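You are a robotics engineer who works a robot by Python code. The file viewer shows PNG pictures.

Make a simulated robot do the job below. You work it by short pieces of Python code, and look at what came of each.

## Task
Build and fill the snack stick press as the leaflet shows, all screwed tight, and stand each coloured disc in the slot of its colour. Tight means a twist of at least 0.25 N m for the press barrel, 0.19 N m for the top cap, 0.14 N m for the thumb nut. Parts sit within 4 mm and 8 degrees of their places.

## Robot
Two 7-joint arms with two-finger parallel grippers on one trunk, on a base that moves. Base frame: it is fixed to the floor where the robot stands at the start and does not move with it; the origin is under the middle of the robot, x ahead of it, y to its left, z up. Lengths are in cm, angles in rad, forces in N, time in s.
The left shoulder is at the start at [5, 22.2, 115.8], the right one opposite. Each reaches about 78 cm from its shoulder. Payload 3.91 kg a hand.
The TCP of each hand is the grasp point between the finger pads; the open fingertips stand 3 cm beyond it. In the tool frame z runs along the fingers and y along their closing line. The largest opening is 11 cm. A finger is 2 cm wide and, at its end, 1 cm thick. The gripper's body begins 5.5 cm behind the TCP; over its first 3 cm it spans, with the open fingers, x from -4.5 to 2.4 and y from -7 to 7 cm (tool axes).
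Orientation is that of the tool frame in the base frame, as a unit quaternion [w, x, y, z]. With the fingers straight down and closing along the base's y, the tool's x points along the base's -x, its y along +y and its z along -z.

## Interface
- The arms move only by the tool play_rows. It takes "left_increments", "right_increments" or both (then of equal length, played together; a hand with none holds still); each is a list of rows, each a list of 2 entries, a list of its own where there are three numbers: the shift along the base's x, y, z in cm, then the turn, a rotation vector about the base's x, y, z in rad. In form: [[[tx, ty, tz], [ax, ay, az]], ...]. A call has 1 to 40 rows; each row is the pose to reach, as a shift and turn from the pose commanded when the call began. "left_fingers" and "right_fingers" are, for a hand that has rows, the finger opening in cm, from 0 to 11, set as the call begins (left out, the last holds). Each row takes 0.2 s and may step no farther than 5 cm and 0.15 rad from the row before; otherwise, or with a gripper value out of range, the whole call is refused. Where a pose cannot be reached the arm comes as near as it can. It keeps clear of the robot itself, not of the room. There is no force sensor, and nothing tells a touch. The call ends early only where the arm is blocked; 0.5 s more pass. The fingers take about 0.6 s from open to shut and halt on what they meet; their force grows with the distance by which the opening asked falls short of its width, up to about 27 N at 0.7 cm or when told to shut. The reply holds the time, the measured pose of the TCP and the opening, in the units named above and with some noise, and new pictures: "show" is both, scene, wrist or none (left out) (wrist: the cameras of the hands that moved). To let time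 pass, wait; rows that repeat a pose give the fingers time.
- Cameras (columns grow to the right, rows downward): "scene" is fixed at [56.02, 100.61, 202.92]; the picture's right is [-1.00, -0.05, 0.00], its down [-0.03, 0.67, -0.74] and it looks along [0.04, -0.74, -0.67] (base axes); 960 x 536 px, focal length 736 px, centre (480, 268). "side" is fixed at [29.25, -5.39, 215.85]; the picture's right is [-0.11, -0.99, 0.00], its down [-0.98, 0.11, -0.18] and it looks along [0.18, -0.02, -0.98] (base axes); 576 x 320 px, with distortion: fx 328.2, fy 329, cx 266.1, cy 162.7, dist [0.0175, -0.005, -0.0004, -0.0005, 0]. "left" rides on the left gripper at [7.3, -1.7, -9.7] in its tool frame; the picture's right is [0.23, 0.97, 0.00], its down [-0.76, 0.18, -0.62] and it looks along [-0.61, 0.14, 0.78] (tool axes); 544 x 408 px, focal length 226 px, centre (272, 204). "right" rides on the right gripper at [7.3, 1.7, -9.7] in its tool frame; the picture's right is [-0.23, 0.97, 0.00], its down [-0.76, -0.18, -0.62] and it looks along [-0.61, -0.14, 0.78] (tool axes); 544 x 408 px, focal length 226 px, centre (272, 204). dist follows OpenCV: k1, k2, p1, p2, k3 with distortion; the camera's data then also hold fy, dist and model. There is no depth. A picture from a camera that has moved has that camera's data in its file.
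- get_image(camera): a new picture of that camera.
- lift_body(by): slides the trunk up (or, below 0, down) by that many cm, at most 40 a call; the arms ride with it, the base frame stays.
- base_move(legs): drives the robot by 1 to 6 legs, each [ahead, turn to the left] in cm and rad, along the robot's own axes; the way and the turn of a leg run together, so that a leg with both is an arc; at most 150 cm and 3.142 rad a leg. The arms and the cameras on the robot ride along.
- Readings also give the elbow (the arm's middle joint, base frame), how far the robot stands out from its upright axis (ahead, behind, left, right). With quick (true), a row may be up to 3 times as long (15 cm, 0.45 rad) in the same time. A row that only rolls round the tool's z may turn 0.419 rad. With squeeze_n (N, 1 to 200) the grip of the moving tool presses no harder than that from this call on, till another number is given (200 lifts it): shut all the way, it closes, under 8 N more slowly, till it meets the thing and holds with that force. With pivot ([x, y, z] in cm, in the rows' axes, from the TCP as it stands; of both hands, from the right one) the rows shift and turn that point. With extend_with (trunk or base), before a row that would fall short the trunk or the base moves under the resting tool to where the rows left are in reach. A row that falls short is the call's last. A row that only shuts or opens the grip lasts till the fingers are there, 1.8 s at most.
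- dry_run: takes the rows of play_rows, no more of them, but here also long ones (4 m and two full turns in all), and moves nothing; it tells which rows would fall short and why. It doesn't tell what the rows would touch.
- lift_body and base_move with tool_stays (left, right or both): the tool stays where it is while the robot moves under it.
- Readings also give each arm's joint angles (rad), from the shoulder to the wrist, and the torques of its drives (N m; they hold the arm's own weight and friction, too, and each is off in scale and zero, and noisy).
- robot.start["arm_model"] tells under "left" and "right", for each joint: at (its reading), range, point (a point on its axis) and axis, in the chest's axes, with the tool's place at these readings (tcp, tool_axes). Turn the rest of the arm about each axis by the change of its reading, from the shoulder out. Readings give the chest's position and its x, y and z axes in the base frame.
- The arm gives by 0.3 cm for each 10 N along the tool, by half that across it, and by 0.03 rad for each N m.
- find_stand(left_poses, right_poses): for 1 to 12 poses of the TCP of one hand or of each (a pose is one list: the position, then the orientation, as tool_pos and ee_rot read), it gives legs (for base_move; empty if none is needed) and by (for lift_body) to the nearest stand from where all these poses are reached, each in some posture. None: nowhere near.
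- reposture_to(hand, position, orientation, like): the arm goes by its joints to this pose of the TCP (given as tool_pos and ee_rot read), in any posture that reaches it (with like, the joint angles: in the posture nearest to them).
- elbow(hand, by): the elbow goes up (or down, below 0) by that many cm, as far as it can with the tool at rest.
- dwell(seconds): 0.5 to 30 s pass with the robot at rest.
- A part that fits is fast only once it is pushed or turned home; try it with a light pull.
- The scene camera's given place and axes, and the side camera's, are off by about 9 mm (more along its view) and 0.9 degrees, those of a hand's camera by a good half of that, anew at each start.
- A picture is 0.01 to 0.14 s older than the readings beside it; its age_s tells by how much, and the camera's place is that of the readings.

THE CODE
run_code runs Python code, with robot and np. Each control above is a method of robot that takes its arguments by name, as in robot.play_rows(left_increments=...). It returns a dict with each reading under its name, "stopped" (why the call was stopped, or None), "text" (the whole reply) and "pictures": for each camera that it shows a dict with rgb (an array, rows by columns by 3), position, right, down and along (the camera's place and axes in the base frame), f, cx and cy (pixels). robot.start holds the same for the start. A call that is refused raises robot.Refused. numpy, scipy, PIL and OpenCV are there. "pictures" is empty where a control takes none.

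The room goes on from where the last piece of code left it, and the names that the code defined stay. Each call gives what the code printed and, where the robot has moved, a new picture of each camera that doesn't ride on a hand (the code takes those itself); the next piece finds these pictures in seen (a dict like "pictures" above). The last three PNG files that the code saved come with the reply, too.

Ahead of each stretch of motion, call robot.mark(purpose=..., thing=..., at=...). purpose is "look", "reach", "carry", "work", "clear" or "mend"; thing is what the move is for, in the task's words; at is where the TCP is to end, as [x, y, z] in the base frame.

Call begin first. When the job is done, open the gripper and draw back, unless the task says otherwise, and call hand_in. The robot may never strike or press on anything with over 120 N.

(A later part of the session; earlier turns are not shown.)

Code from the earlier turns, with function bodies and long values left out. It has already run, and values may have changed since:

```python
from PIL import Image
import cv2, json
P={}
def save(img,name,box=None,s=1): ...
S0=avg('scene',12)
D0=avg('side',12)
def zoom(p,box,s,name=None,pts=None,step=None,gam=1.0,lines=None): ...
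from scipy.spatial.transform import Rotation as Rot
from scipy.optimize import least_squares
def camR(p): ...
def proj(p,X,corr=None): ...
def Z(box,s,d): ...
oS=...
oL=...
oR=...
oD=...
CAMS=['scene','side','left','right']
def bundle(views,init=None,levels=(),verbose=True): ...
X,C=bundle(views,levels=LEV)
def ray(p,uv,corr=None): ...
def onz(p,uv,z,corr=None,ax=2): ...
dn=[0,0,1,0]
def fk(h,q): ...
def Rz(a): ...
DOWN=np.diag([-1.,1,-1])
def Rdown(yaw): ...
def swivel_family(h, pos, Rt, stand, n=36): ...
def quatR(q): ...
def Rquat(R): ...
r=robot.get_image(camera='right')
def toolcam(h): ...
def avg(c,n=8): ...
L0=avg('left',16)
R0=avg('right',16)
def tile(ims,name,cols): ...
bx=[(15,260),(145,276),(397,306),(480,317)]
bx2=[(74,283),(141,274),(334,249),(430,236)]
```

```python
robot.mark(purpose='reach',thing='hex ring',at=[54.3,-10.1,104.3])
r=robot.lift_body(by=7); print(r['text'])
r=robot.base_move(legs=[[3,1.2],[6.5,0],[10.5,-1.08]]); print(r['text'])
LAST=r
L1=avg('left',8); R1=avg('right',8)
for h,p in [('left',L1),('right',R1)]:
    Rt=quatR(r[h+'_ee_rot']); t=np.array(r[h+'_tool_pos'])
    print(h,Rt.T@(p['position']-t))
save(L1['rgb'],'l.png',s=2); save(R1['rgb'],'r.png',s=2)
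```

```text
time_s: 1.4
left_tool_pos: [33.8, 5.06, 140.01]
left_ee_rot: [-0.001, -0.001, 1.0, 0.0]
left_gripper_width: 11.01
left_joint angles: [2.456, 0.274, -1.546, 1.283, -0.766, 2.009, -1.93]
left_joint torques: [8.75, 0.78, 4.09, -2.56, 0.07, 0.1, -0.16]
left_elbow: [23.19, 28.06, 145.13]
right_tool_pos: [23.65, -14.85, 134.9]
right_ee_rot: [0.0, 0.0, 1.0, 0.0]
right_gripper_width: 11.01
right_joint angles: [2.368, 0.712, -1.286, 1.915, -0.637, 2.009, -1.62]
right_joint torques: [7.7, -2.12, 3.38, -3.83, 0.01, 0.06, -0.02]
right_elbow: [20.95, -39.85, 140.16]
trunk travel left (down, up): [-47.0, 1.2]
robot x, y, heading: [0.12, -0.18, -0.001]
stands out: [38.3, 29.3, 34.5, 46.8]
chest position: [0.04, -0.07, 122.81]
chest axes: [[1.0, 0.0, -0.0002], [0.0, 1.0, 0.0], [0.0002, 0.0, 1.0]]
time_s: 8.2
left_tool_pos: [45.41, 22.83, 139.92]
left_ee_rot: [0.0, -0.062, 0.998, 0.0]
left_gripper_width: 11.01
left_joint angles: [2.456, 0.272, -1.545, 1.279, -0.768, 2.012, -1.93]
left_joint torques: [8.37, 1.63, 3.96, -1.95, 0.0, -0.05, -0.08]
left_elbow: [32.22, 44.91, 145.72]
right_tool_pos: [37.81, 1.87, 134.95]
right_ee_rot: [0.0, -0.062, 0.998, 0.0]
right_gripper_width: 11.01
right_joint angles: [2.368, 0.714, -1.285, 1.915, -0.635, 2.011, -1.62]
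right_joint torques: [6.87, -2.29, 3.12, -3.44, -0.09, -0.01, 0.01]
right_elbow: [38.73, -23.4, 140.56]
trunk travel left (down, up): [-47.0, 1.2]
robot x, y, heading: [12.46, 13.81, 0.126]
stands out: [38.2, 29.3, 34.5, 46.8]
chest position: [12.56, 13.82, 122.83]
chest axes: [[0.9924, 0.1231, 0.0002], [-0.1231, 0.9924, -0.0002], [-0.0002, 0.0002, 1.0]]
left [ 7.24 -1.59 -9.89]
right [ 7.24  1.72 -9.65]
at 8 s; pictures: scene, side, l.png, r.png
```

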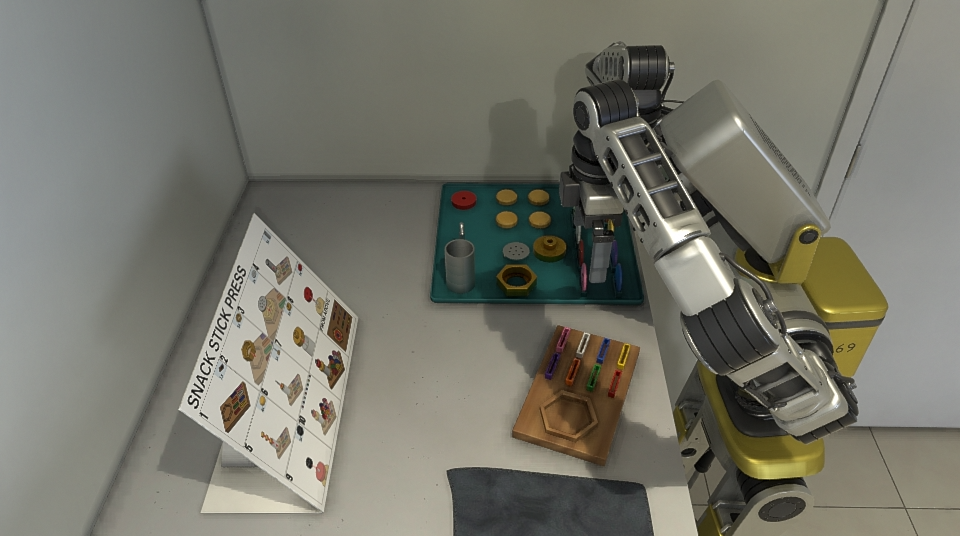

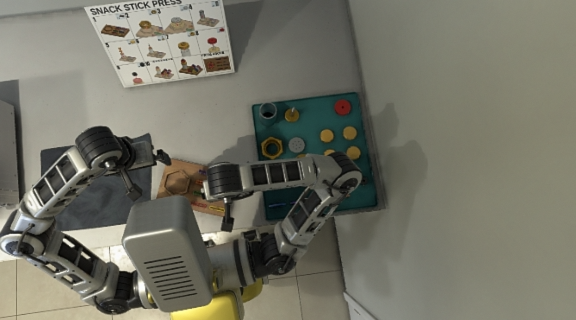

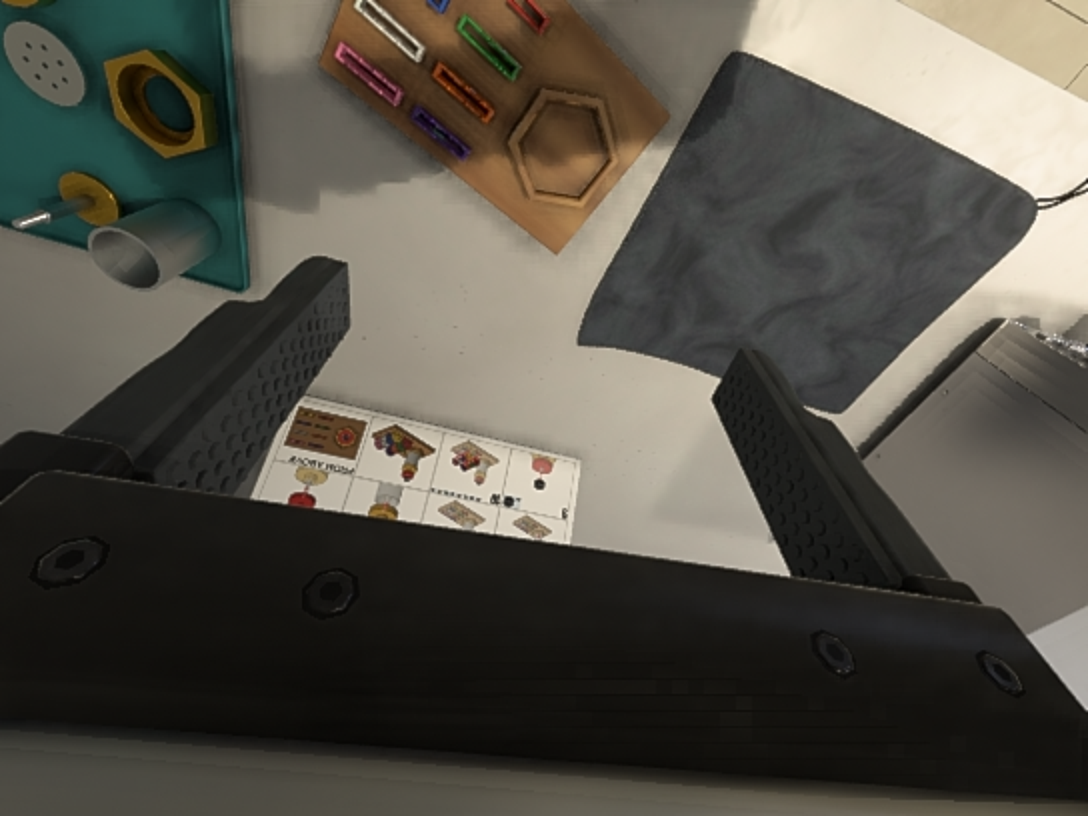

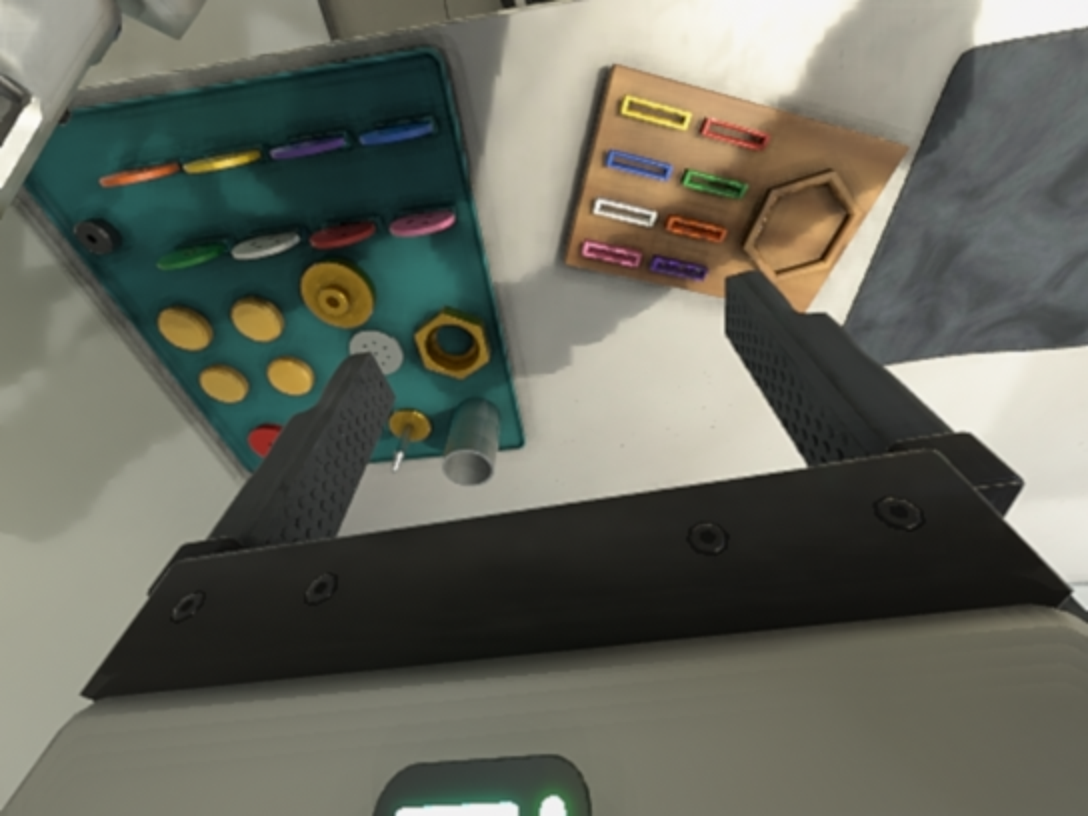

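```python
from scipy.spatial.transform import Slerp
CMD={h:[np.array(LAST[h+'_tool_pos']),quatR(LAST[h+'_ee_rot'])] for h in['left','right']}
for h in CMD: CMD[h][1]=Rdown(0.1235)
LOG=[]
def Rx(a): return Rot.from_rotvec([a,0,0]).as_matrix()
def Ry(a): return Rot.from_rotvec([0,a,0]).as_matrix()
def yawof(R): return np.arctan2(-R[0,1],R[1,1])
def densify(start,wps,blend=4.0):
    # wps: (pos,R) ; position path with rounded corners, orientation follows by arc length
    Ps=[np.array(start[0],float)]+[np.array(w[0],float) for w in wps]; Rs=[start[1]]+[w[1] for w in wps]
    n=len(Ps); us=[]; pts=[]
    def lin(u):
        i=min(int(u),n-2); return Ps[i]+(u-i)*(Ps[i+1]-Ps[i])
    L=[max(np.linalg.norm(Ps[i+1]-Ps[i]),1e-6) for i in range(n-1)]
    U=np.linspace(0,n-1,200*(n-1)+1); out=[]
    for u in U:
        k=int(round(u)); p=lin(u)
        if 0<k<n-1:
            b=wps[k-1][2] if len(wps[k-1])>2 else blend
            a0=min(b/L[k-1],.5); a1=min(b/L[k],.5)
            if b>0 and k-a0<=u<=k+a1:
                t=.5*(u-(k-a0))/a0 if u<k else .5+.5*(u-k)/a1
                p=(1-t)**2*lin(k-a0)+2*t*(1-t)*Ps[k]+t*t*lin(k+a1)
        out.append(p)
    return np.array(out),Slerp(np.arange(n),Rot.from_matrix(Rs))(U)
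def path(h,wps,v=4.0,w=0.13,n=None,blend=4.0,vend=None):
    Pd,Rd=densify(CMD[h],wps,blend)
    dp=np.linalg.norm(np.diff(Pd,axis=0),axis=1); dr=(Rd[1:]*Rd[:-1].inv()).magnitude()
    s=np.r_[0,np.cumsum(np.maximum(dp/v,dr/w)+1e-9)]; S=s[-1]
    ra=min(2.0,S); N=max(1,int(np.ceil(S+ra))) if n is None else n
    t=np.linspace(0,1,2001); fr=min(.5,max(ra/(S+ra),1e-3))
    vel=np.minimum(1,np.minimum(t/fr,(1-t)/fr)); c=np.cumsum(vel); c=(c-c[0])/(c[-1]-c[0])
    tgt=np.interp(np.arange(1,N+1)/N,t,c)*S
    idx=np.interp(tgt,s,np.arange(len(s)))
    sl=Slerp(np.arange(len(s)),Rd)(idx).as_matrix()
    return [(np.array([np.interp(i,np.arange(len(s)),Pd[:,k]) for k in range(3)]),R) for i,R in zip(idx,sl)]
def rows(h,poses):
    p0,R0_=CMD[h]; out=[]; prev=np.zeros(3)
    for p,R in poses:
        rv=Rot.from_matrix(R@R0_.T).as_rotvec(); a=np.linalg.norm(rv)
        if a>1e-6:
            c=[rv*(1+2*np.pi*k/a) for k in(-1,0,1)]; rv=min(c,key=lambda x:np.linalg.norm(x-prev))
        prev=rv; out.append([[float(x) for x in p-p0],[float(x) for x in rv]])
    return out
def play(right=None,left=None,rf=None,lf=None,dry=False,quiet=False,**kw):
    global LAST
    a={}; PP={'right':right,'left':left}; N=max(len(x) for x in PP.values() if x)
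    for h,ps in PP.items():
        if ps:
            ps=list(ps)+[ps[-1]]*(N-len(ps)); PP[h]=ps; a[h+'_increments']=rows(h,ps)
    if dry: return robot.dry_run(**a)['text']
    if rf is not None: a['right_fingers']=rf
    if lf is not None: a['left_fingers']=lf
    r=robot.play_rows(**a,**kw); LAST=r
    if r['stopped']: print('STOPPED',r['text'])
    for h,ps in PP.items():
        if ps:
            CMD[h]=[ps[-1][0].copy(),ps[-1][1].copy()]
            e=np.array(r[h+'_tool_pos'])-CMD[h][0]; er=Rot.from_matrix(quatR(r[h+'_ee_rot'])@CMD[h][1].T).as_rotvec()
            LOG.append((h,CMD[h][0].copy(),CMD[h][1].copy(),e,er,r[h+'_joint torques'],r[h+'_joint angles']))
            if not quiet:
                print(h[0],'t%.1f'%r['time_s'],'n',N,'cmd',CMD[h][0],'yaw %.3f'%yawof(CMD[h][1]),'err',e,'mrad',np.round(er*1000),'w',r[h+'_gripper_width'])
                print('   q',r[h+'_joint angles'],'tau',r[h+'_joint torques'],'elb',r[h+'_elbow'],'chestz',r['chest position'][2])
    return r
RL=Rz(0.1)@Rx(-np.pi/4)@DOWN
Lpark=np.array([39.5,37.3,108.3])-3*RL[:,2]
pr=path('right',[([52,-8.5,122],Rdown(0.02)),([54.35,-10.1,113],Rdown(0.02))],blend=8)
pl=path('left',[([43,38,126],Rz(.1)@Rx(-.55)@DOWN),(Lpark,RL)],blend=10)
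print(len(pr),len(pl),Lpark)
print(play(right=pr,left=pl,dry=True))
def viewat(h,pos,R):
    t=toolcam(h); return dict(position=np.array(pos)+R@t['position'],right=R@t['right'],down=R@t['down'],along=R@t['along'],f=225.6,cx=272.,cy=204.)
v=viewat('left',Lpark,RL); print(v['position'],proj(v,np.array([[45.35,24.36,z] for z in(102,106,112,118,122)]),C['left']))
st=(12.56,13.82,.1235,122.83)
for x in swivel_family('left',Lpark,RL,st): print(x[0],x[1],x[2],round(x[3],2),x[4],round(x[5],2))
```

```text
10 12 [ 39.29  39.41 110.42]
every row is in reach
[ 31.46  44.31 118.48] [[222.52 133.98]
 [190.93 138.21]
 [128.23 146.61]
 [ 35.36 159.05]
 [-56.14 171.3 ]]
-30 [ 0.11  1.12  0.17  2.27 -1.14  1.55 -2.37] [ 14.76  63.67 110.54] 0.24 4 0.0
-15 [-0.01  1.35  0.16  2.27 -1.02  1.33 -2.49] [ 13.11  65.64 116.74] 0.24 4 0.01
0 [ 0.92  1.6  -0.89  2.27 -0.87  1.14 -2.64] [ 12.43  66.22 123.4 ] 0.24 4 0.02
15 [ 0.07  1.82 -0.16  2.27 -0.67  0.97 -2.83] [ 12.71  65.36 130.02] 0.24 4 0.0
30 [-0.04  2.05 -0.17  2.27 -0.4   0.85 -3.1 ] [ 13.99  63.13 136.22] 0.24 4 0.0
45 [-0.12  2.28 -0.22  2.27 -0.08  0.79  2.86] [ 16.18  59.68 141.53] 0.24 4 0.0
60 [-0.2   2.51 -0.29  2.27  0.26  0.81  2.53] [ 19.11  55.24 145.62] 0.06 2 0.01
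75 [-0.29  2.73 -0.36  2.27  0.56  0.91  2.24] [ 22.6   50.11 148.19] -0.16 2 0.01
90 [-0.38  2.94 -0.45  2.27  0.79  1.06  2.01] [ 26.4   44.66 149.06] -0.38 2 0.01
at 8 s; pictures: scene, side
```

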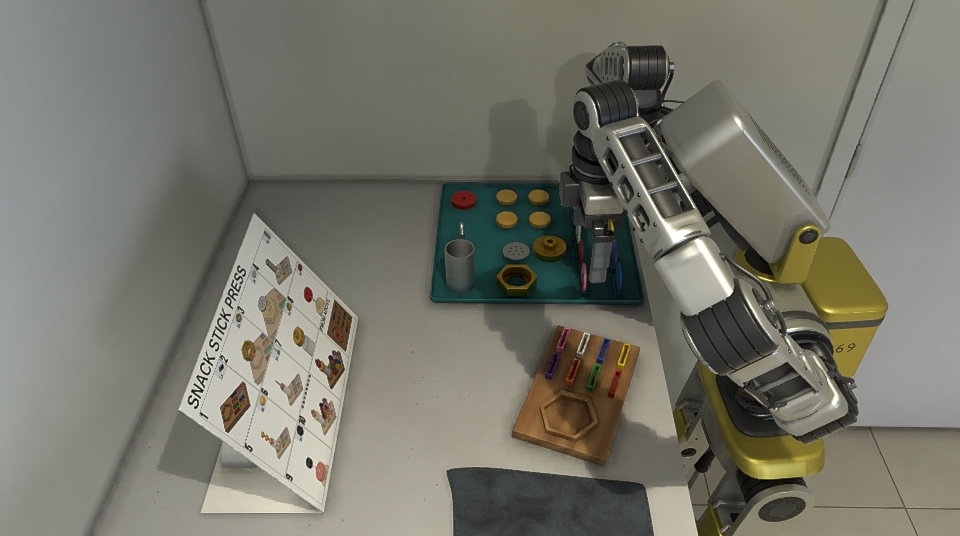

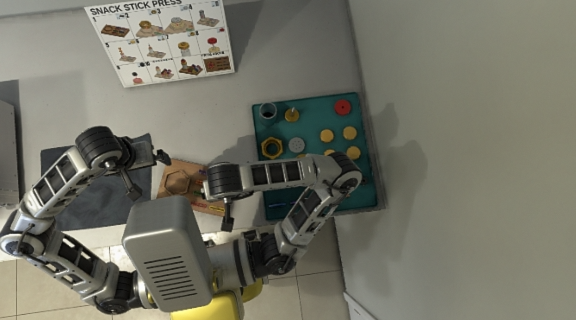

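```python
RL=Rz(-0.1)@Rx(-np.pi/4)@DOWN
Lpark=np.array([41.0,37.3,108.3])-3*RL[:,2]
pr=path('right',[([52,-8.5,122],Rdown(0.02)),([54.35,-10.1,113],Rdown(0.02))],blend=8,n=15)
pl=path('left',[([44,37,127],Rz(0)@Rx(-.5)@DOWN),(Lpark,RL)],blend=10,n=15)
t=play(right=pr,left=pl,dry=True); print(t)
if 'every row' in t:
    robot.mark(purpose='reach',thing='hex ring',at=[54.35,-10.1,104.3])
    r=play(right=pr,left=pl,rf=8.6,lf=0)
    VIEWS={}
    def snap(h,name,n=6):
        p=avg(h,n); p['tool']=(np.array(LAST[h+'_tool_pos']),quatR(LAST[h+'_ee_rot'])); p['cmd']=(CMD[h][0].copy(),CMD[h][1].copy()); p['w']=LAST[h+'_gripper_width']
        VIEWS[name]=p; return p
    L2=snap('left','L2'); R2=snap('right','R2')
    for p in(L2,R2): print(p['tool'][1].T@(p['position']-p['tool'][0]),p['cmd'][1].T@(p['position']-p['cmd'][0]))
    save(L2['rgb'],'l.png',s=2); save(R2['rgb'],'r.png',s=2.5)
```

```text
every row is in reach
r t11.6 n 15 cmd [ 54.35 -10.1  113.  ] yaw 0.020 err [ 0.01 -0.13  0.03] mrad [-0.  2. -0.] w 8.61
   q [2.023, 1.15, -1.794, 1.979, -1.326, 1.674, -2.218] tau [9.4, -2.36, 5.54, -0.94, -0.1, -0.02, 0.0] elb [36.2, -32.4, 128.38] chestz 122.84
l t11.6 n 15 cmd [ 41.21  39.41 110.42] yaw -0.100 err [-0.    0.08  0.11] mrad [-4.  0.  0.] w 0.01
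   q [1.707, 1.445, -1.676, 2.115, -0.806, 1.271, -2.806] tau [5.57, -0.87, 5.8, 0.89, 0.66, -0.23, -0.09] elb [17.08, 66.25, 123.37] chestz 122.84
[ 7.37 -1.64 -9.71] [ 7.39 -1.62 -9.84]
[ 7.23  1.74 -9.56] [ 7.2   1.61 -9.6 ]
at 12 s; pictures: scene, side, l.png, r.png
```

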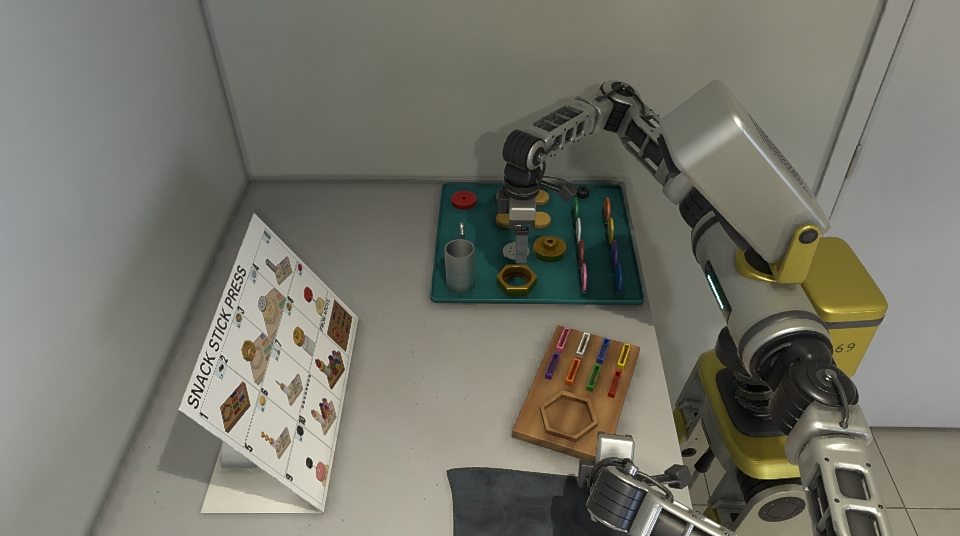

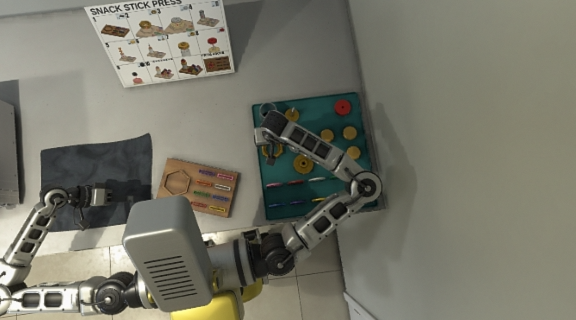

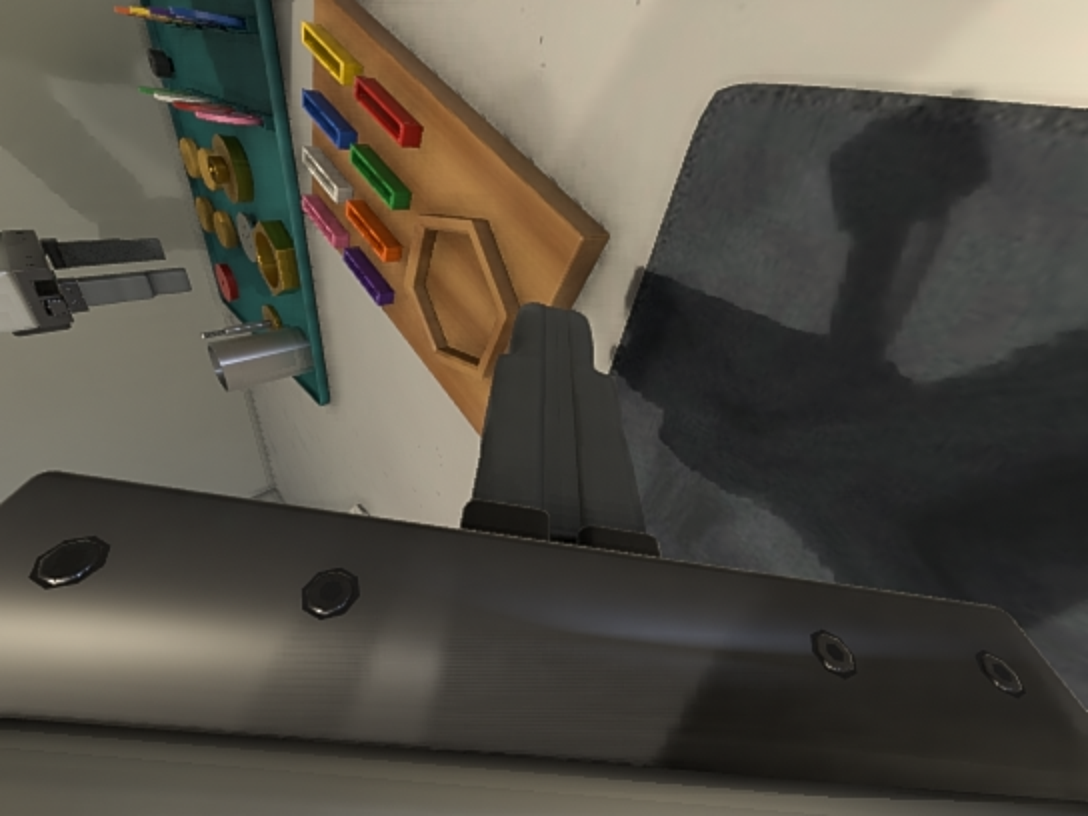

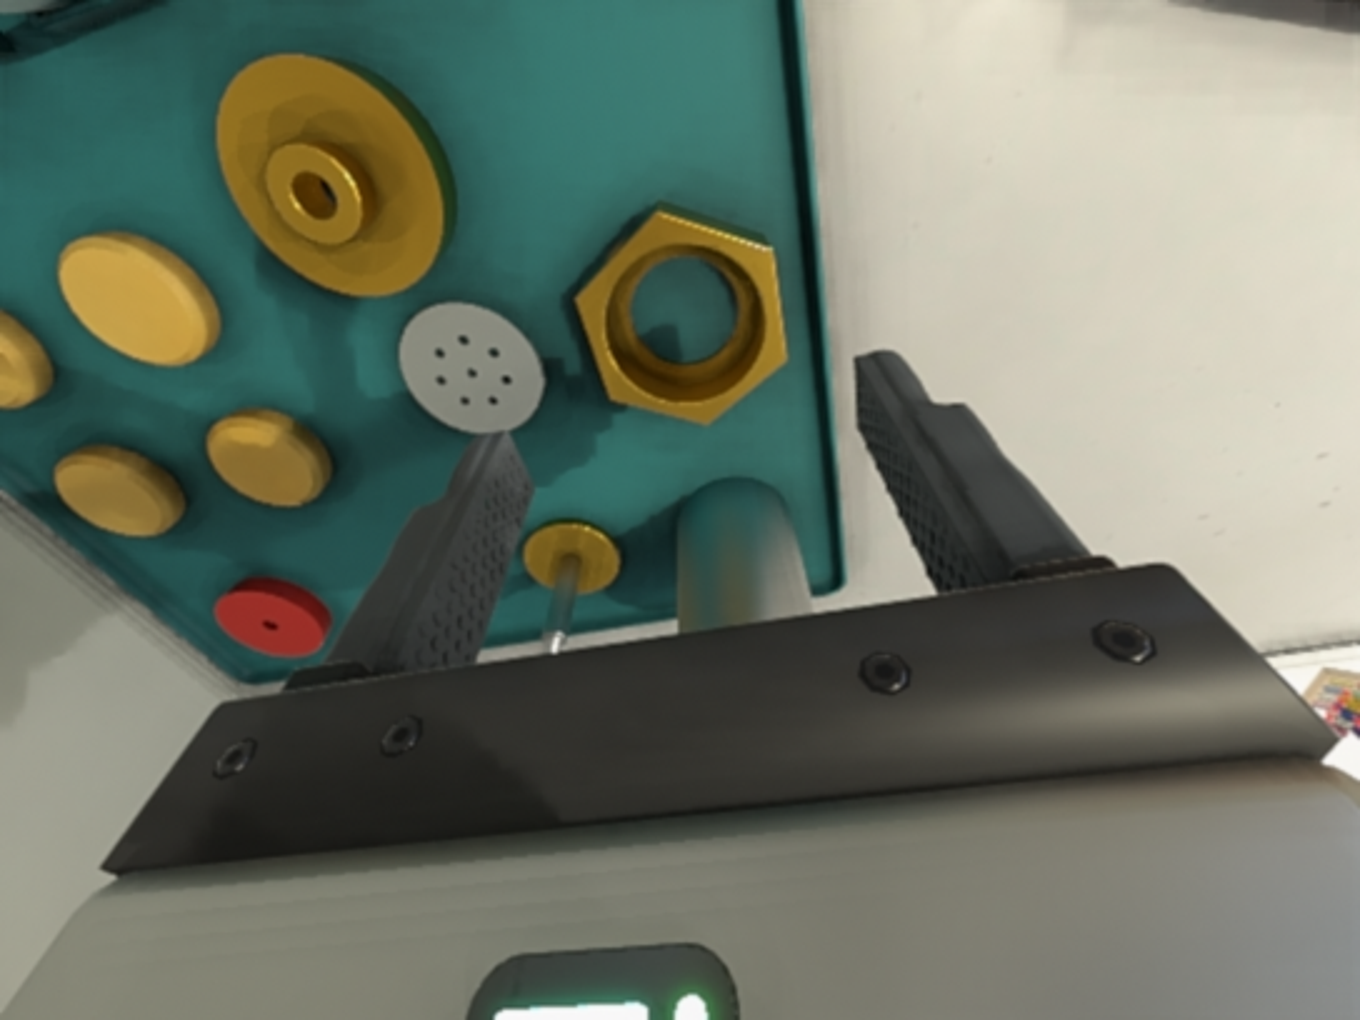

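```python
from scipy.ndimage import map_coordinates, gaussian_filter
def MN(h):
    t=toolcam(h); return t['position'],camR(t)
def prep(p,tool=None):
    if p['cam'] in('left','right'):
        m,Rm=MN(p['cam']); Rt=camR(p)@Rm.T; t=p['position']-Rt@m
        if tool is None: tool=p.get('tool')
        if tool is not None:
            t=(t+tool[0])/2; Rt=Rot.from_rotvec(Rot.from_matrix(tool[1]@Rt.T).as_rotvec()*.4).as_matrix()@Rt
        p['T']=(t,Rt)
    p['g']=gaussian_filter(p['rgb'],(.5,.5,0)); return p
L0['w']=R0['w']=L1['w']=R1['w']=11
st0=robot.start
prep(L0,(np.array(st0['left_tool_pos']),quatR(st0['left_ee_rot']))); prep(R0,(np.array(st0['right_tool_pos']),quatR(st0['right_ee_rot'])))
prep(L1,(np.array([45.41,22.83,139.92]),quatR([0,-.062,.998,0]))); prep(R1,(np.array([37.81,1.87,134.95]),quatR([0,-.062,.998,0])))
D1=avg('side',8)
for p in(L2,R2,S0,D0,D1): prep(p)
VIEWS.update(L0=L0,R0=R0,L1=L1,R1=R1,S0=S0,D0=D0,D1=D1)
PAR={}; PRI={}
def par(n,v,sd,mean=None): PAR[n]=float(v); PRI[n]=(float(v if mean is None else mean),sd)
for c in CAMS:
    f=1 if c in('scene','side') else .7
    for i in range(6): par(f'{c}{i}',C[c][i],f*[.5,.5,.9,.009,.009,.009][i],0)
def corr(c,P_=None): P_=P_ or PAR; return np.array([P_[f'{c}{i}'] for i in range(6)])
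def tcam(h,P_=None):
    m,Rm=MN(h); k=corr(h,P_); return m+Rm@k[:3],Rm@Rot.from_rotvec(k[3:]).as_matrix()
def toolpose(name,P_=None):
    P_=P_ or PAR; t,Rt=VIEWS[name]['T']
    if name+'_0' in P_:
        d=np.array([P_[f'{name}_{i}'] for i in range(6)]); t=t+d[:3]; Rt=Rot.from_rotvec(d[3:]).as_matrix()@Rt
    return t,Rt
def cam(name,P_=None,tool=False):
    p=VIEWS[name]; c=p['cam']
    if c in('left','right'):
        m,Rm=tcam(c,P_)
        if not tool: t,Rt=toolpose(name,P_); m=t+Rt@m; Rm=Rt@Rm
    else:
        k=corr(c,P_); R=camR(p); m=p['position']+R@k[:3]; Rm=R@Rot.from_rotvec(k[3:]).as_matrix()
    o=dict(position=m,right=Rm[:,0],down=Rm[:,1],along=Rm[:,2],f=p['f'],cx=p['cx'],cy=p['cy'])
    for k in('fy','dist'):
        if k in p:o[k]=p[k]
    return o
def addview(name):
    if VIEWS[name]['cam'] in('left','right'):
        for i in range(6): par(f'{name}_{i}',0,.04 if i<3 else .0008)
for n in VIEWS: addview(n)
def circ(x,y,z,r,n=40,a0=0,a1=2*np.pi):
    a=a0+(np.arange(n)+.5)/n*(a1-a0); a=np.stack([a,a+.01],1)
    return np.stack([x+r*np.cos(a),y+r*np.sin(a),z+0*a],-1)
def seg(A,B,n,e=.15):
    t=np.linspace(e,1-e,n); t=np.stack([t,t+.01],1)[...,None]; return np.array(A,float)*(1-t)+np.array(B,float)*t
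def poly(V,n,e=.15): return np.concatenate([seg(V[i],V[(i+1)%len(V)],n,e) for i in range(len(V))])
def hexv(x,y,z,ap,yaw): return [[x+ap/.866025*np.cos(yaw+k*np.pi/3),y+ap/.866025*np.sin(yaw+k*np.pi/3),z] for k in range(6)]
def B2W(P_,pts):
    pts=np.array(pts,float); c,s=np.cos(P_['byaw']),np.sin(P_['byaw'])
    return np.stack([P_['bx']+c*pts[...,0]-s*pts[...,1],P_['by']+s*pts[...,0]+c*pts[...,1],pts[...,2]],-1)
SL=dict(yellow=(-1.5,1),blue=(-.5,1),white=(.5,1),pink=(1.5,1),red=(-1.5,0),green=(-.5,0),orange=(.5,0),purple=(1.5,0))
def slotc(P_,k): i,j=SL[k]; return np.array([P_['sx0']+i*P_['sdx'],P_['sy0']+j*P_['sdy']])
CV={}
CV['board']=lambda P_: B2W(P_,poly([[-P_['bw'],P_['by0'],P_['zb']],[P_['bw'],P_['by0'],P_['zb']],[P_['bw'],P_['by1'],P_['zb']],[-P_['bw'],P_['by1'],P_['zb']]],14,.06))
CV['pin']=lambda P_: poly(hexv(P_['bx'],P_['by'],P_['zp'],P_['pin'],P_['byaw']),5)
CV['pout']=lambda P_: poly(hexv(P_['bx'],P_['by'],P_['zp'],P_['pout'],P_['byaw']),5)
for n,v,s in[('bx',45.35,1),('by',24.36,1),('byaw',-.320,.05),('zb',101.58,1),('bw',7.9,.3),('by0',-20.1,.5),('by1',5.7,.5),('zp',102.6,1),('pin',3.65,.3),('pout',4.3,.3),('sx0',0,.1),('sdx',3.76,.2),('sy0',-9.47,.5),('sdy',-6.7,.3),('zs',102.83,1)]: par(n,v,s)
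for n,v,s in[('rx',54.35,1),('ry',-10.1,1),('ryaw',.02,.1),('rz',102.1,1),('rap',3.42,.3),('rin',2.8,.3),('rhole',2.1,.3),('zt',100.2,1)]: par(n,v,s)
CV['ring']=lambda P_: poly(hexv(P_['rx'],P_['ry'],P_['rz'],P_['rap'],P_['ryaw']),6)
CV['ringin']=lambda P_: circ(P_['rx'],P_['ry'],P_['rz'],P_['rin'])
def addc(name,xn,yn,zn,rn,n=40): CV[name]=lambda P_: circ(P_[xn],P_[yn],P_[zn],P_[rn],n)
for k,r_ in[('die',2.65),('cap',3.4),('knob',2.6),('nut',1.25),('barrel',2.65)]:
    par(k+'x',X[k][0],1); par(k+'y',X[k][1],1); par(k+'z',X[k][2],1); par(k+'r',r_,.3); addc(k,k+'x',k+'y',k+'z',k+'r')
PAR['capz']=101.8; par('bossz',102.94,1); par('bossr',1.2,.3); par('capholer',.55,.3); addc('boss','capx','capy','bossz','bossr',20); addc('caphole','capx','capy','bossz','capholer',12)
par('barrelri',2.38,.3); addc('barrelin','barrelx','barrely','barrelz','barrelri')
par('puckz',101.1,1); par('puckr',2.25,.3)
for k in['pFR','pFL','pNR','pNL']:
    par(k+'x',X[k][0],1); par(k+'y',X[k][1],1); addc(k,k+'x',k+'y','puckz','puckr')
def overlay(name,curves,box,s,fn=None,gam=.8,tool=False,extra=None):
    c=cam(name,tool=tool); pts=[proj(c,CV[k](PAR)[:,0]) for k in curves]
    if extra is not None: pts.append(proj(c,np.array(extra,float)).reshape(-1,2))
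    return zoom(VIEWS[name],box,s,fn,pts=np.concatenate(pts) if pts else None,gam=gam)
ALL=list(CV)
overlay('R2',ALL,(0,10,340,280),4.2,'a.png'); overlay('L2',ALL,(60,0,320,230),5,'b.png'); overlay('L1',ALL,(0,0,350,160),4.2,'c.png')
```

```text
at 12 s; pictures: a.png, b.png, c.png
```

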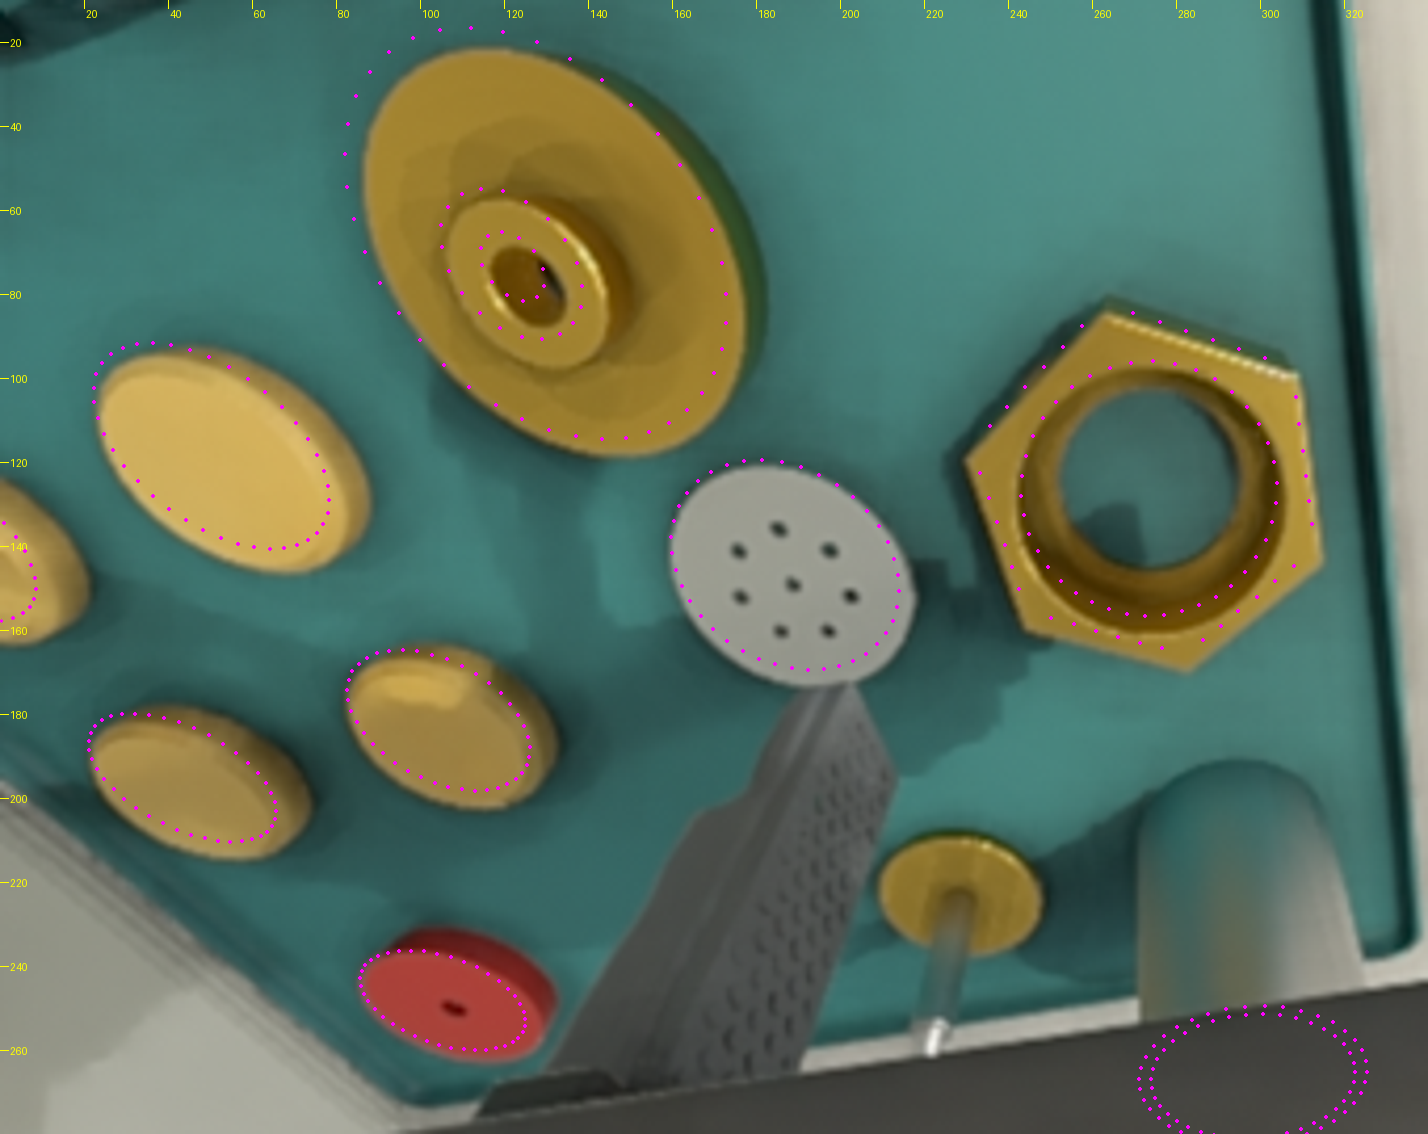

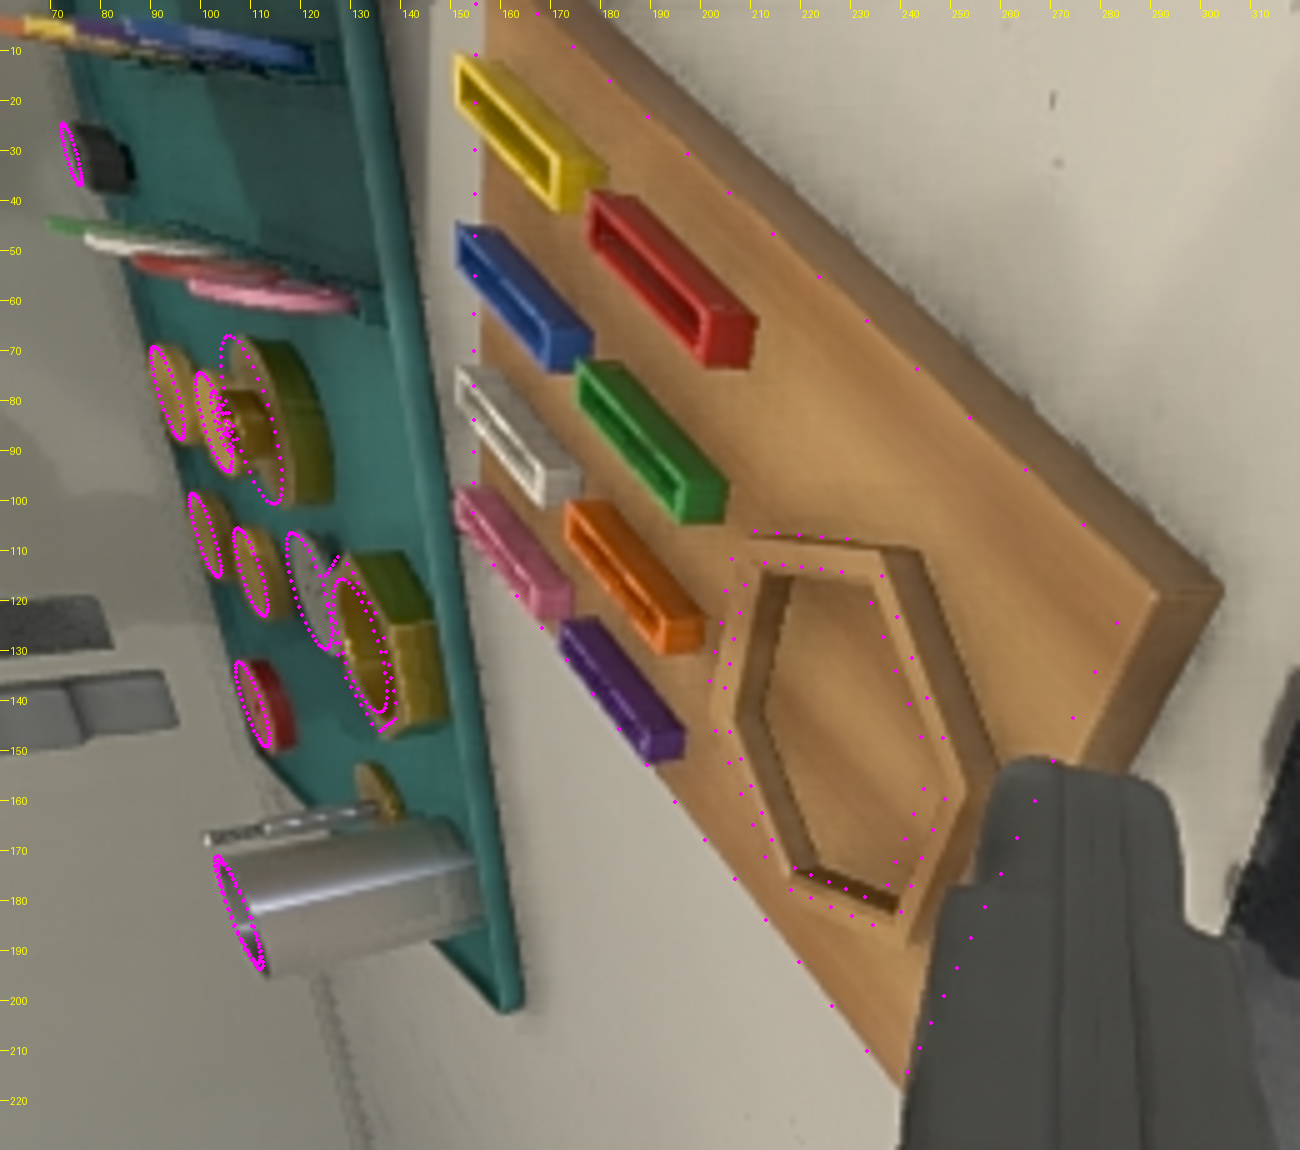

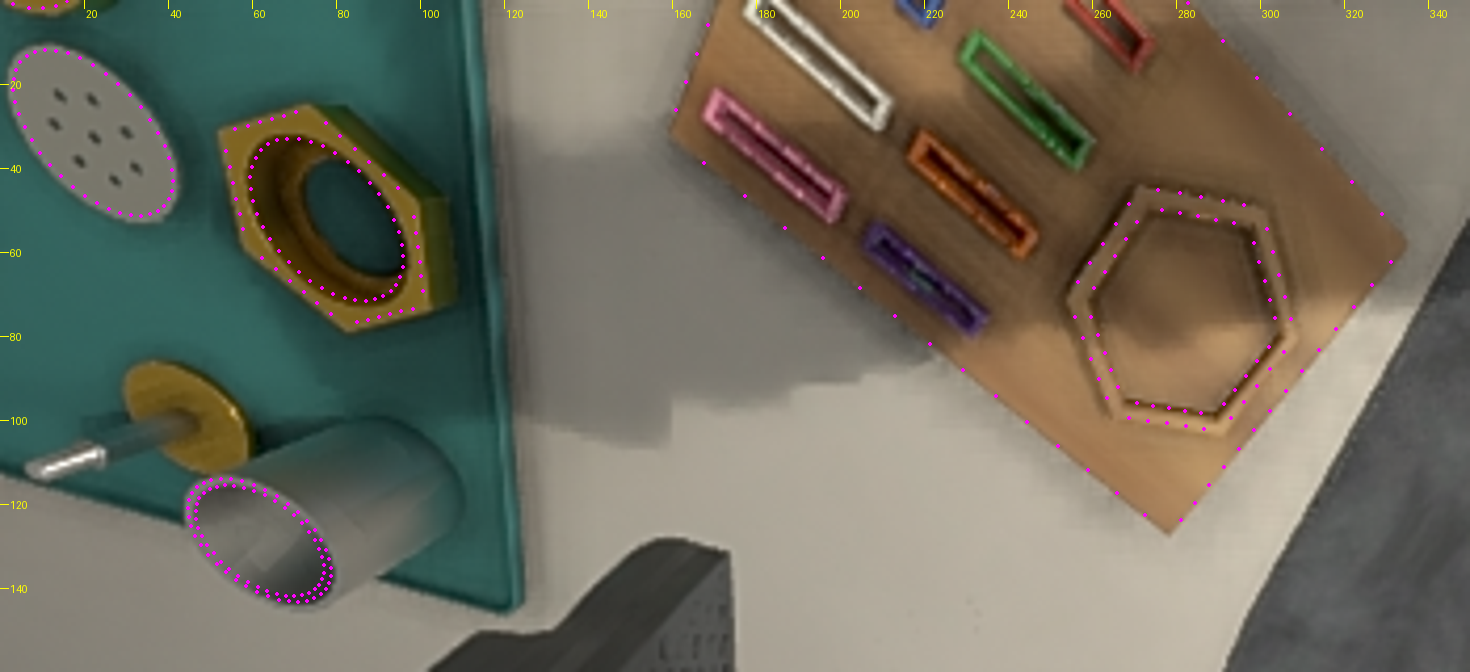

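```python
PT={}
for k,(sx,yy) in dict(A=(1,'by0'),B=(-1,'by0'),C=(-1,'by1'),D=(1,'by1')).items():
    PT[k]=(lambda sx,yy: lambda P_: B2W(P_,[sx*P_['bw'],P_[yy],P_['zb']]))(sx,yy)
    PT[k+'bot']=(lambda sx,yy: lambda P_: B2W(P_,[sx*P_['bw'],P_[yy],P_['z0']]))(sx,yy)
par('z0',100,1)
for k in SL: PT[k]=(lambda k: lambda P_: B2W(P_,[*slotc(P_,k),P_['zs']]))(k)
PT['hex']=lambda P_: np.array([P_['bx'],P_['by'],P_['zp']])
def addp(n,x,y,z): PT[n]=lambda P_: np.array([P_[x],P_[y],P_[z]])
for k in['die','knob','nut','barrel']: addp(k,k+'x',k+'y',k+'z')
addp('cap','capx','capy','bossz'); addp('ring','rx','ry','rz'); par('pucktop',101.27,1)
for k in['pFR','pFL','pNR','pNL']: addp(k,k+'x',k+'y','pucktop')
for i,a in enumerate('xyz'): par('rod'+a,X['rod'][i],1)
addp('rod','rodx','rody','rodz')
for k in range(6): PT[f'r{k}']=(lambda k: lambda P_: np.array(hexv(P_['rx'],P_['ry'],P_['rz'],P_['rap'],P_['ryaw'])[k]))(k)
OBS=dict(S0=dict(oS),L0=dict(oL),R0=dict(oR),D0=dict(oD))
OBS['S0'].update(Z((425,175),9,dict(r0=(642,914),r3=(1010,914),r1=(738,1023),r2=(920,1023),r4=(917,805),r5=(731,805))))
OBS['S0'].update(Z((505,318),8,dict(Dbot=(56,948),Cbot=(801,1186))))
OBS['L2']=Z((60,0),5,dict(C=(1157,594),Cbot=(1224,592),yellow=(505,132),red=(645,279),blue=(503,295),green=(628,441),white=(499,436),orange=(616,577),pink=(497,553),purple=(605,690),hex=(829,750),rod=(205,838),barrel=(243,914)))
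OBS['R2']=Z((0,10),4.2,dict(r3=(1104,314),r2=(1299,378),r1=(1323,563),r0=(1186,672),r5=(1025,628),r4=(965,459),die=(793,584),cap=(527,288),knob=(454,1008)))
OBS['L1']=Z((0,0),4.2,dict(die=(94,137),r4=(217,130),r3=(303,104),r2=(420,202),r1=(427,311),r0=(347,333),r5=(241,248),A=(671,133),D=(1170,534),C=(1408,242),pink=(775,154),purple=(926,279),orange=(973,193),green=(1028,99),barrel=(260,541),rod=(30,470)))
OBS['R1']=Z((0,0),2,dict(yellow=(656,113),red=(735,134),blue=(639,165),green=(715.5,184),white=(625,212.5),orange=(696,230),pink=(612,254),purple=(678,268),B=(614,65),C=(908,146),A=(565,264),cap=(331,301),nut=(92,237),barrel=(468,468),ring=(452,346)))
# tool-frame points
par('fw',1,.05); par('fz',3,.04); par('fo',5.5,.03); par('scx',2.4,.5); par('scz',-7,1); par('sc1',3.5,1); par('sc2',6,1)
TPT=lambda P_: np.array([[P_['fw'],-P_['fo'],P_['fz']],[-P_['fw'],-P_['fo'],P_['fz']],[P_['fw'],P_['fo'],P_['fz']],[-P_['fw'],P_['fo'],P_['fz']]]+[[P_['scx'],y,P_['scz']] for y in(-P_['sc2'],-P_['sc1'],P_['sc1'],P_['sc2'])])
TOB=dict(L0=np.array([(173.6,131.4),(175.0,163.0),(371.2,173.6),(355.8,199.2),(35.0,279.6),(165.4,295.5),(417.5,326.2),(501.0,336.2)]),
         R0=np.array([(185.8,175.4),(198.3,198.5),(362.6,138.7),(362.8,166.8),(93.2,302.9),(160.2,293.8),(353.9,268.4),(449.5,255.9)]))
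EDG={}
def solve(free=None,views=None,verbose=True,usetool=True):
    names=[n for n in PAR if free is None or n in free]; x0=np.array([PAR[n] for n in names])
    mu=np.array([PRI[n][0] for n in names]); sd=np.array([PRI[n][1] for n in names])
    vs=[v for v in VIEWS if (v in OBS or v in EDG) and (views is None or v in views)]
    def blocks(P_):
        out={}; cc={}; pc={}
        for v in vs:
            c=cam(v,P_)
            if OBS.get(v):
                ks=list(OBS[v]); 
                for k in ks:
                    if k not in pc: pc[k]=PT[k](P_)
                out[v,'pts']=((proj(c,np.array([pc[k] for k in ks]))-np.array([OBS[v][k] for k in ks]))/.5).ravel()
            for k,(idx,uv,nr,sg) in EDG.get(v,{}).items():
                if k not in cc: cc[k]=CV[k](P_)
                out[v,k]=((proj(c,cc[k][idx,0])-uv)*nr).sum(1)/sg
        if usetool and free is None:
            for v in TOB: out[v,'tool']=((proj(cam(v,P_,True),TPT(P_))-TOB[v])/.4).ravel()
        return out
    def res(x):
        P_=dict(PAR); P_.update(zip(names,x)); r=np.concatenate(list(blocks(P_).values()))
        r=np.sign(r)*np.sqrt(2*1.5**2*np.log1p((r/1.5)**2/2))
        return np.r_[r,(x-mu)/sd]
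    s=least_squares(res,x0,x_scale=sd,max_nfev=15,xtol=1e-5,ftol=1e-4); PAR.update(zip(names,map(float,s.x)))
    SD.update(zip(names,np.sqrt(np.diag(np.linalg.inv(s.jac.T@s.jac)))))
    if verbose: print(' '.join(f'{v}/{k}:{np.sqrt(np.mean(b**2)):.1f}' for (v,k),b in blocks(PAR).items()))
SD={}
def show(names): print(', '.join(f'{n}={PAR[n]:.3f}±{SD.get(n,0):.3f}' for n in names))
def showcams():
    for c in CAMS: k=corr(c); print(c,k[:3],np.degrees(k[3:]),'sd',np.array([SD[f'{c}{i}'] for i in range(3)]))
import time; t=time.time(); solve(); print(time.time()-t); showcams()
show([n for n in PAR if '_' not in n and n[:-1] not in CAMS])
for v in VIEWS:
    if v+'_0' in PAR: print(v,np.array([PAR[f'{v}_{i}'] for i in range(3)]))
```

```text
L2/pts:0.5 R2/pts:0.4 L0/pts:0.5 R0/pts:0.6 L1/pts:0.7 R1/pts:0.7 S0/pts:0.5 D0/pts:0.6 L0/tool:0.7 R0/tool:0.7
9.136775732040405
scene [ 0.09 -0.02 -0.17] [ 0.35 -0.45  0.46] sd [0.33 0.32 0.27]
side [ 0.07  0.07 -0.63] [-0.14 -0.17 -0.38] sd [0.43 0.44 0.26]
left [ 0.01 -0.09  1.57] [-0.44 -0.57 -0.16] sd [0.02 0.03 0.07]
right [0.   0.06 0.25] [ 0.02 -0.09 -0.11] sd [0.02 0.03 0.07]
bx=45.942±0.054, by=24.464±0.066, byaw=-0.321±0.002, zb=101.161±0.070, bw=7.933±0.024, by0=-20.169±0.072, by1=5.649±0.063, zp=102.297±0.085, pin=3.650±0.300, pout=4.300±0.300, sx0=-0.046±0.027, sdx=3.781±0.012, sy0=-9.489±0.061, sdy=-6.762±0.030, zs=102.457±0.059, rx=55.034±0.058, ry=-10.204±0.042, ryaw=0.022±0.004, rz=101.600±0.085, rap=3.614±0.017, rin=2.800±0.300, rhole=2.100±0.300, zt=100.200±1.000, diex=55.222±0.078, diey=-19.142±0.088, diez=100.892±0.137, dier=2.650±0.300, capx=48.072±0.063, capy=-20.708±0.079, capz=102.938±1.000, capr=3.400±0.300, knobx=67.650±0.130, knoby=-37.791±0.166, knobz=100.718±0.159, knobr=2.600±0.300, nutx=39.801±0.100,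 nuty=-40.820±0.237, nutz=101.737±0.248, nutr=1.250±0.300, barrelx=66.368±0.095, barrely=-10.031±0.086, barrelz=108.940±0.105, barrelr=2.650±0.300, bossz=102.478±0.126, bossr=1.200±0.300, capholer=0.550±0.300, barrelri=2.380±0.300, puckz=101.100±1.000, puckr=2.250±0.300, pFRx=57.676±0.113, pFRy=-38.834±0.120, pFLx=57.467±0.109, pFLy=-30.414±0.105, pNRx=50.188±0.116, pNRy=-39.100±0.130, pNLx=50.011±0.098, pNLy=-30.607±0.102, z0=99.300±0.094, pucktop=100.808±0.119, rodx=66.683±0.099, rody=-18.988±0.125, rodz=108.206±0.128, fw=0.954±0.011, fz=2.979±0.038, fo=5.550±0.026, scx=2.354±0.040, scz=-6.364±0.059, sc1=2.489±0.023, sc2=4.537±0.041
L2 [-0.02  0.   -0.02]
R2 [-0.02  0.02 -0.  ]
L0 [-0. -0.  0.]
R0 [0.03 0.01 0.01]
L1 [ 0.01 -0.02  0.  ]
R1 [-0.01 -0.    0.02]
at 12 s; pictures: none, as the robot has not moved
```

```python
def gmask(name):
    p=VIEWS[name]
    if 'mask' in p: return p['mask']
    H,W=p['rgb'].shape[:2]; m=np.zeros((H,W),np.uint8)
    if p['cam'] in('left','right'):
        c=cam(name,tool=True); hw=p['w']/2
        for s in(-1,1):
            for z0,z1,t0,t1 in[(0,3.05,1.1,1.1),(-5.6,.2,2.4,1.7)]:
                V=np.array([[x,s*(hw+y),z] for x in(-1.05,1.15) for z,tt in((z0,t0),(z1,t1)) for y in(0,tt)])
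                cv2.fillConvexPoly(m,cv2.convexHull(np.round(proj(c,V)).astype(np.int32)),1)
        e=proj(c,np.array([[2.45,-7,-5.3],[2.45,7,-5.3]])); cv2.fillConvexPoly(m,np.round([e[0],e[1],[e[1][0],H+200],[e[0][0],H+200]]).astype(np.int32),1)
        m=cv2.dilate(m,np.ones((5,5),np.uint8))
    p['mask']=m; return m
def edges(name,k,rng=2.0,thr=4,sel=None,sg=.35,tool=False,pol=None):
    p=VIEWS[name]; c=cam(name,tool=tool); Xc=CV[k](PAR); uv=proj(c,Xc); m=gmask(name); H,W=m.shape
    t=uv[:,1]-uv[:,0]; t/=np.linalg.norm(t,axis=1)[:,None]+1e-12; nr=np.stack([t[:,1],-t[:,0]],1)
    ds=np.arange(-rng-.75,rng+.76,.25); I=[];U=[];N=[]
    for i in range(len(uv)):
        if sel is not None and not sel(i,Xc[i,0],c): continue
        u=uv[i,0]
        if (Xc[i,0]-c['position'])@c['along']<1 or not(4<u[0]<W-4 and 4<u[1]<H-4) or m[int(u[1]),int(u[0])]: continue
        q=u+ds[:,None,None]*nr[i]+np.array([-.6,0,.6])[None,:,None]*t[i]-.5
        v=np.stack([map_coordinates(p['g'][...,ch],[q[...,1],q[...,0]],order=1).mean(1) for ch in range(3)],1)
        dv=v[4:]-v[:-4]; g=np.linalg.norm(dv,axis=1) if pol is None else np.abs(dv@np.array(pol,float)); d=ds[2:-2]
        j=int(np.argmax(g*np.exp(-.5*(d/(1.5*rng))**2)))
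        while 0<j<len(g)-1 and max(g[j-1],g[j+1])>g[j]: j+=1 if g[j+1]>g[j-1] else -1
        if j in(0,len(g)-1) or g[j]<thr: continue
        lo,hi=max(0,j-3),min(len(g),j+4); ww=np.clip(g[lo:hi]-.75*g[j],0,None)
        I.append(i); U.append(u+(ww@d[lo:hi]/ww.sum())*nr[i]); N.append(nr[i])
    if len(I)>2: EDG.setdefault(name,{})[k]=(np.array(I),np.array(U),np.array(N),sg)
    else: EDG.get(name,{}).pop(k,None)
    return np.array(U)
def farside(cx,cy,th=0.0):
    def f(i,Xp,c):
        o=Xp[:2]-np.array([PAR[cx],PAR[cy]]); d=Xp[:2]-c['position'][:2]
        return o@d/np.linalg.norm(o)/np.linalg.norm(d)>th
    return f
def setp(**k):
    for n,v in k.items(): par(n,v,PRI[n][1])
setp(capz=101.35,capr=3.45,rin=2.87,dier=2.72,puckz=100.65,puckr=2.3,barrelr=2.8,barrelri=2.45,pin=3.75,pout=4.45,knobr=2.7,bossr=1.3,capholer=.55)
overlay('R2',ALL,(0,10,340,280),4.2,'a.png'); overlay('L2',ALL,(60,0,320,230),5,'b.png'); overlay('S0',ALL,(425,175,650,470),4.5,'c.png')
```

```text
at 12 s; pictures: a.png, b.png, c.png
```

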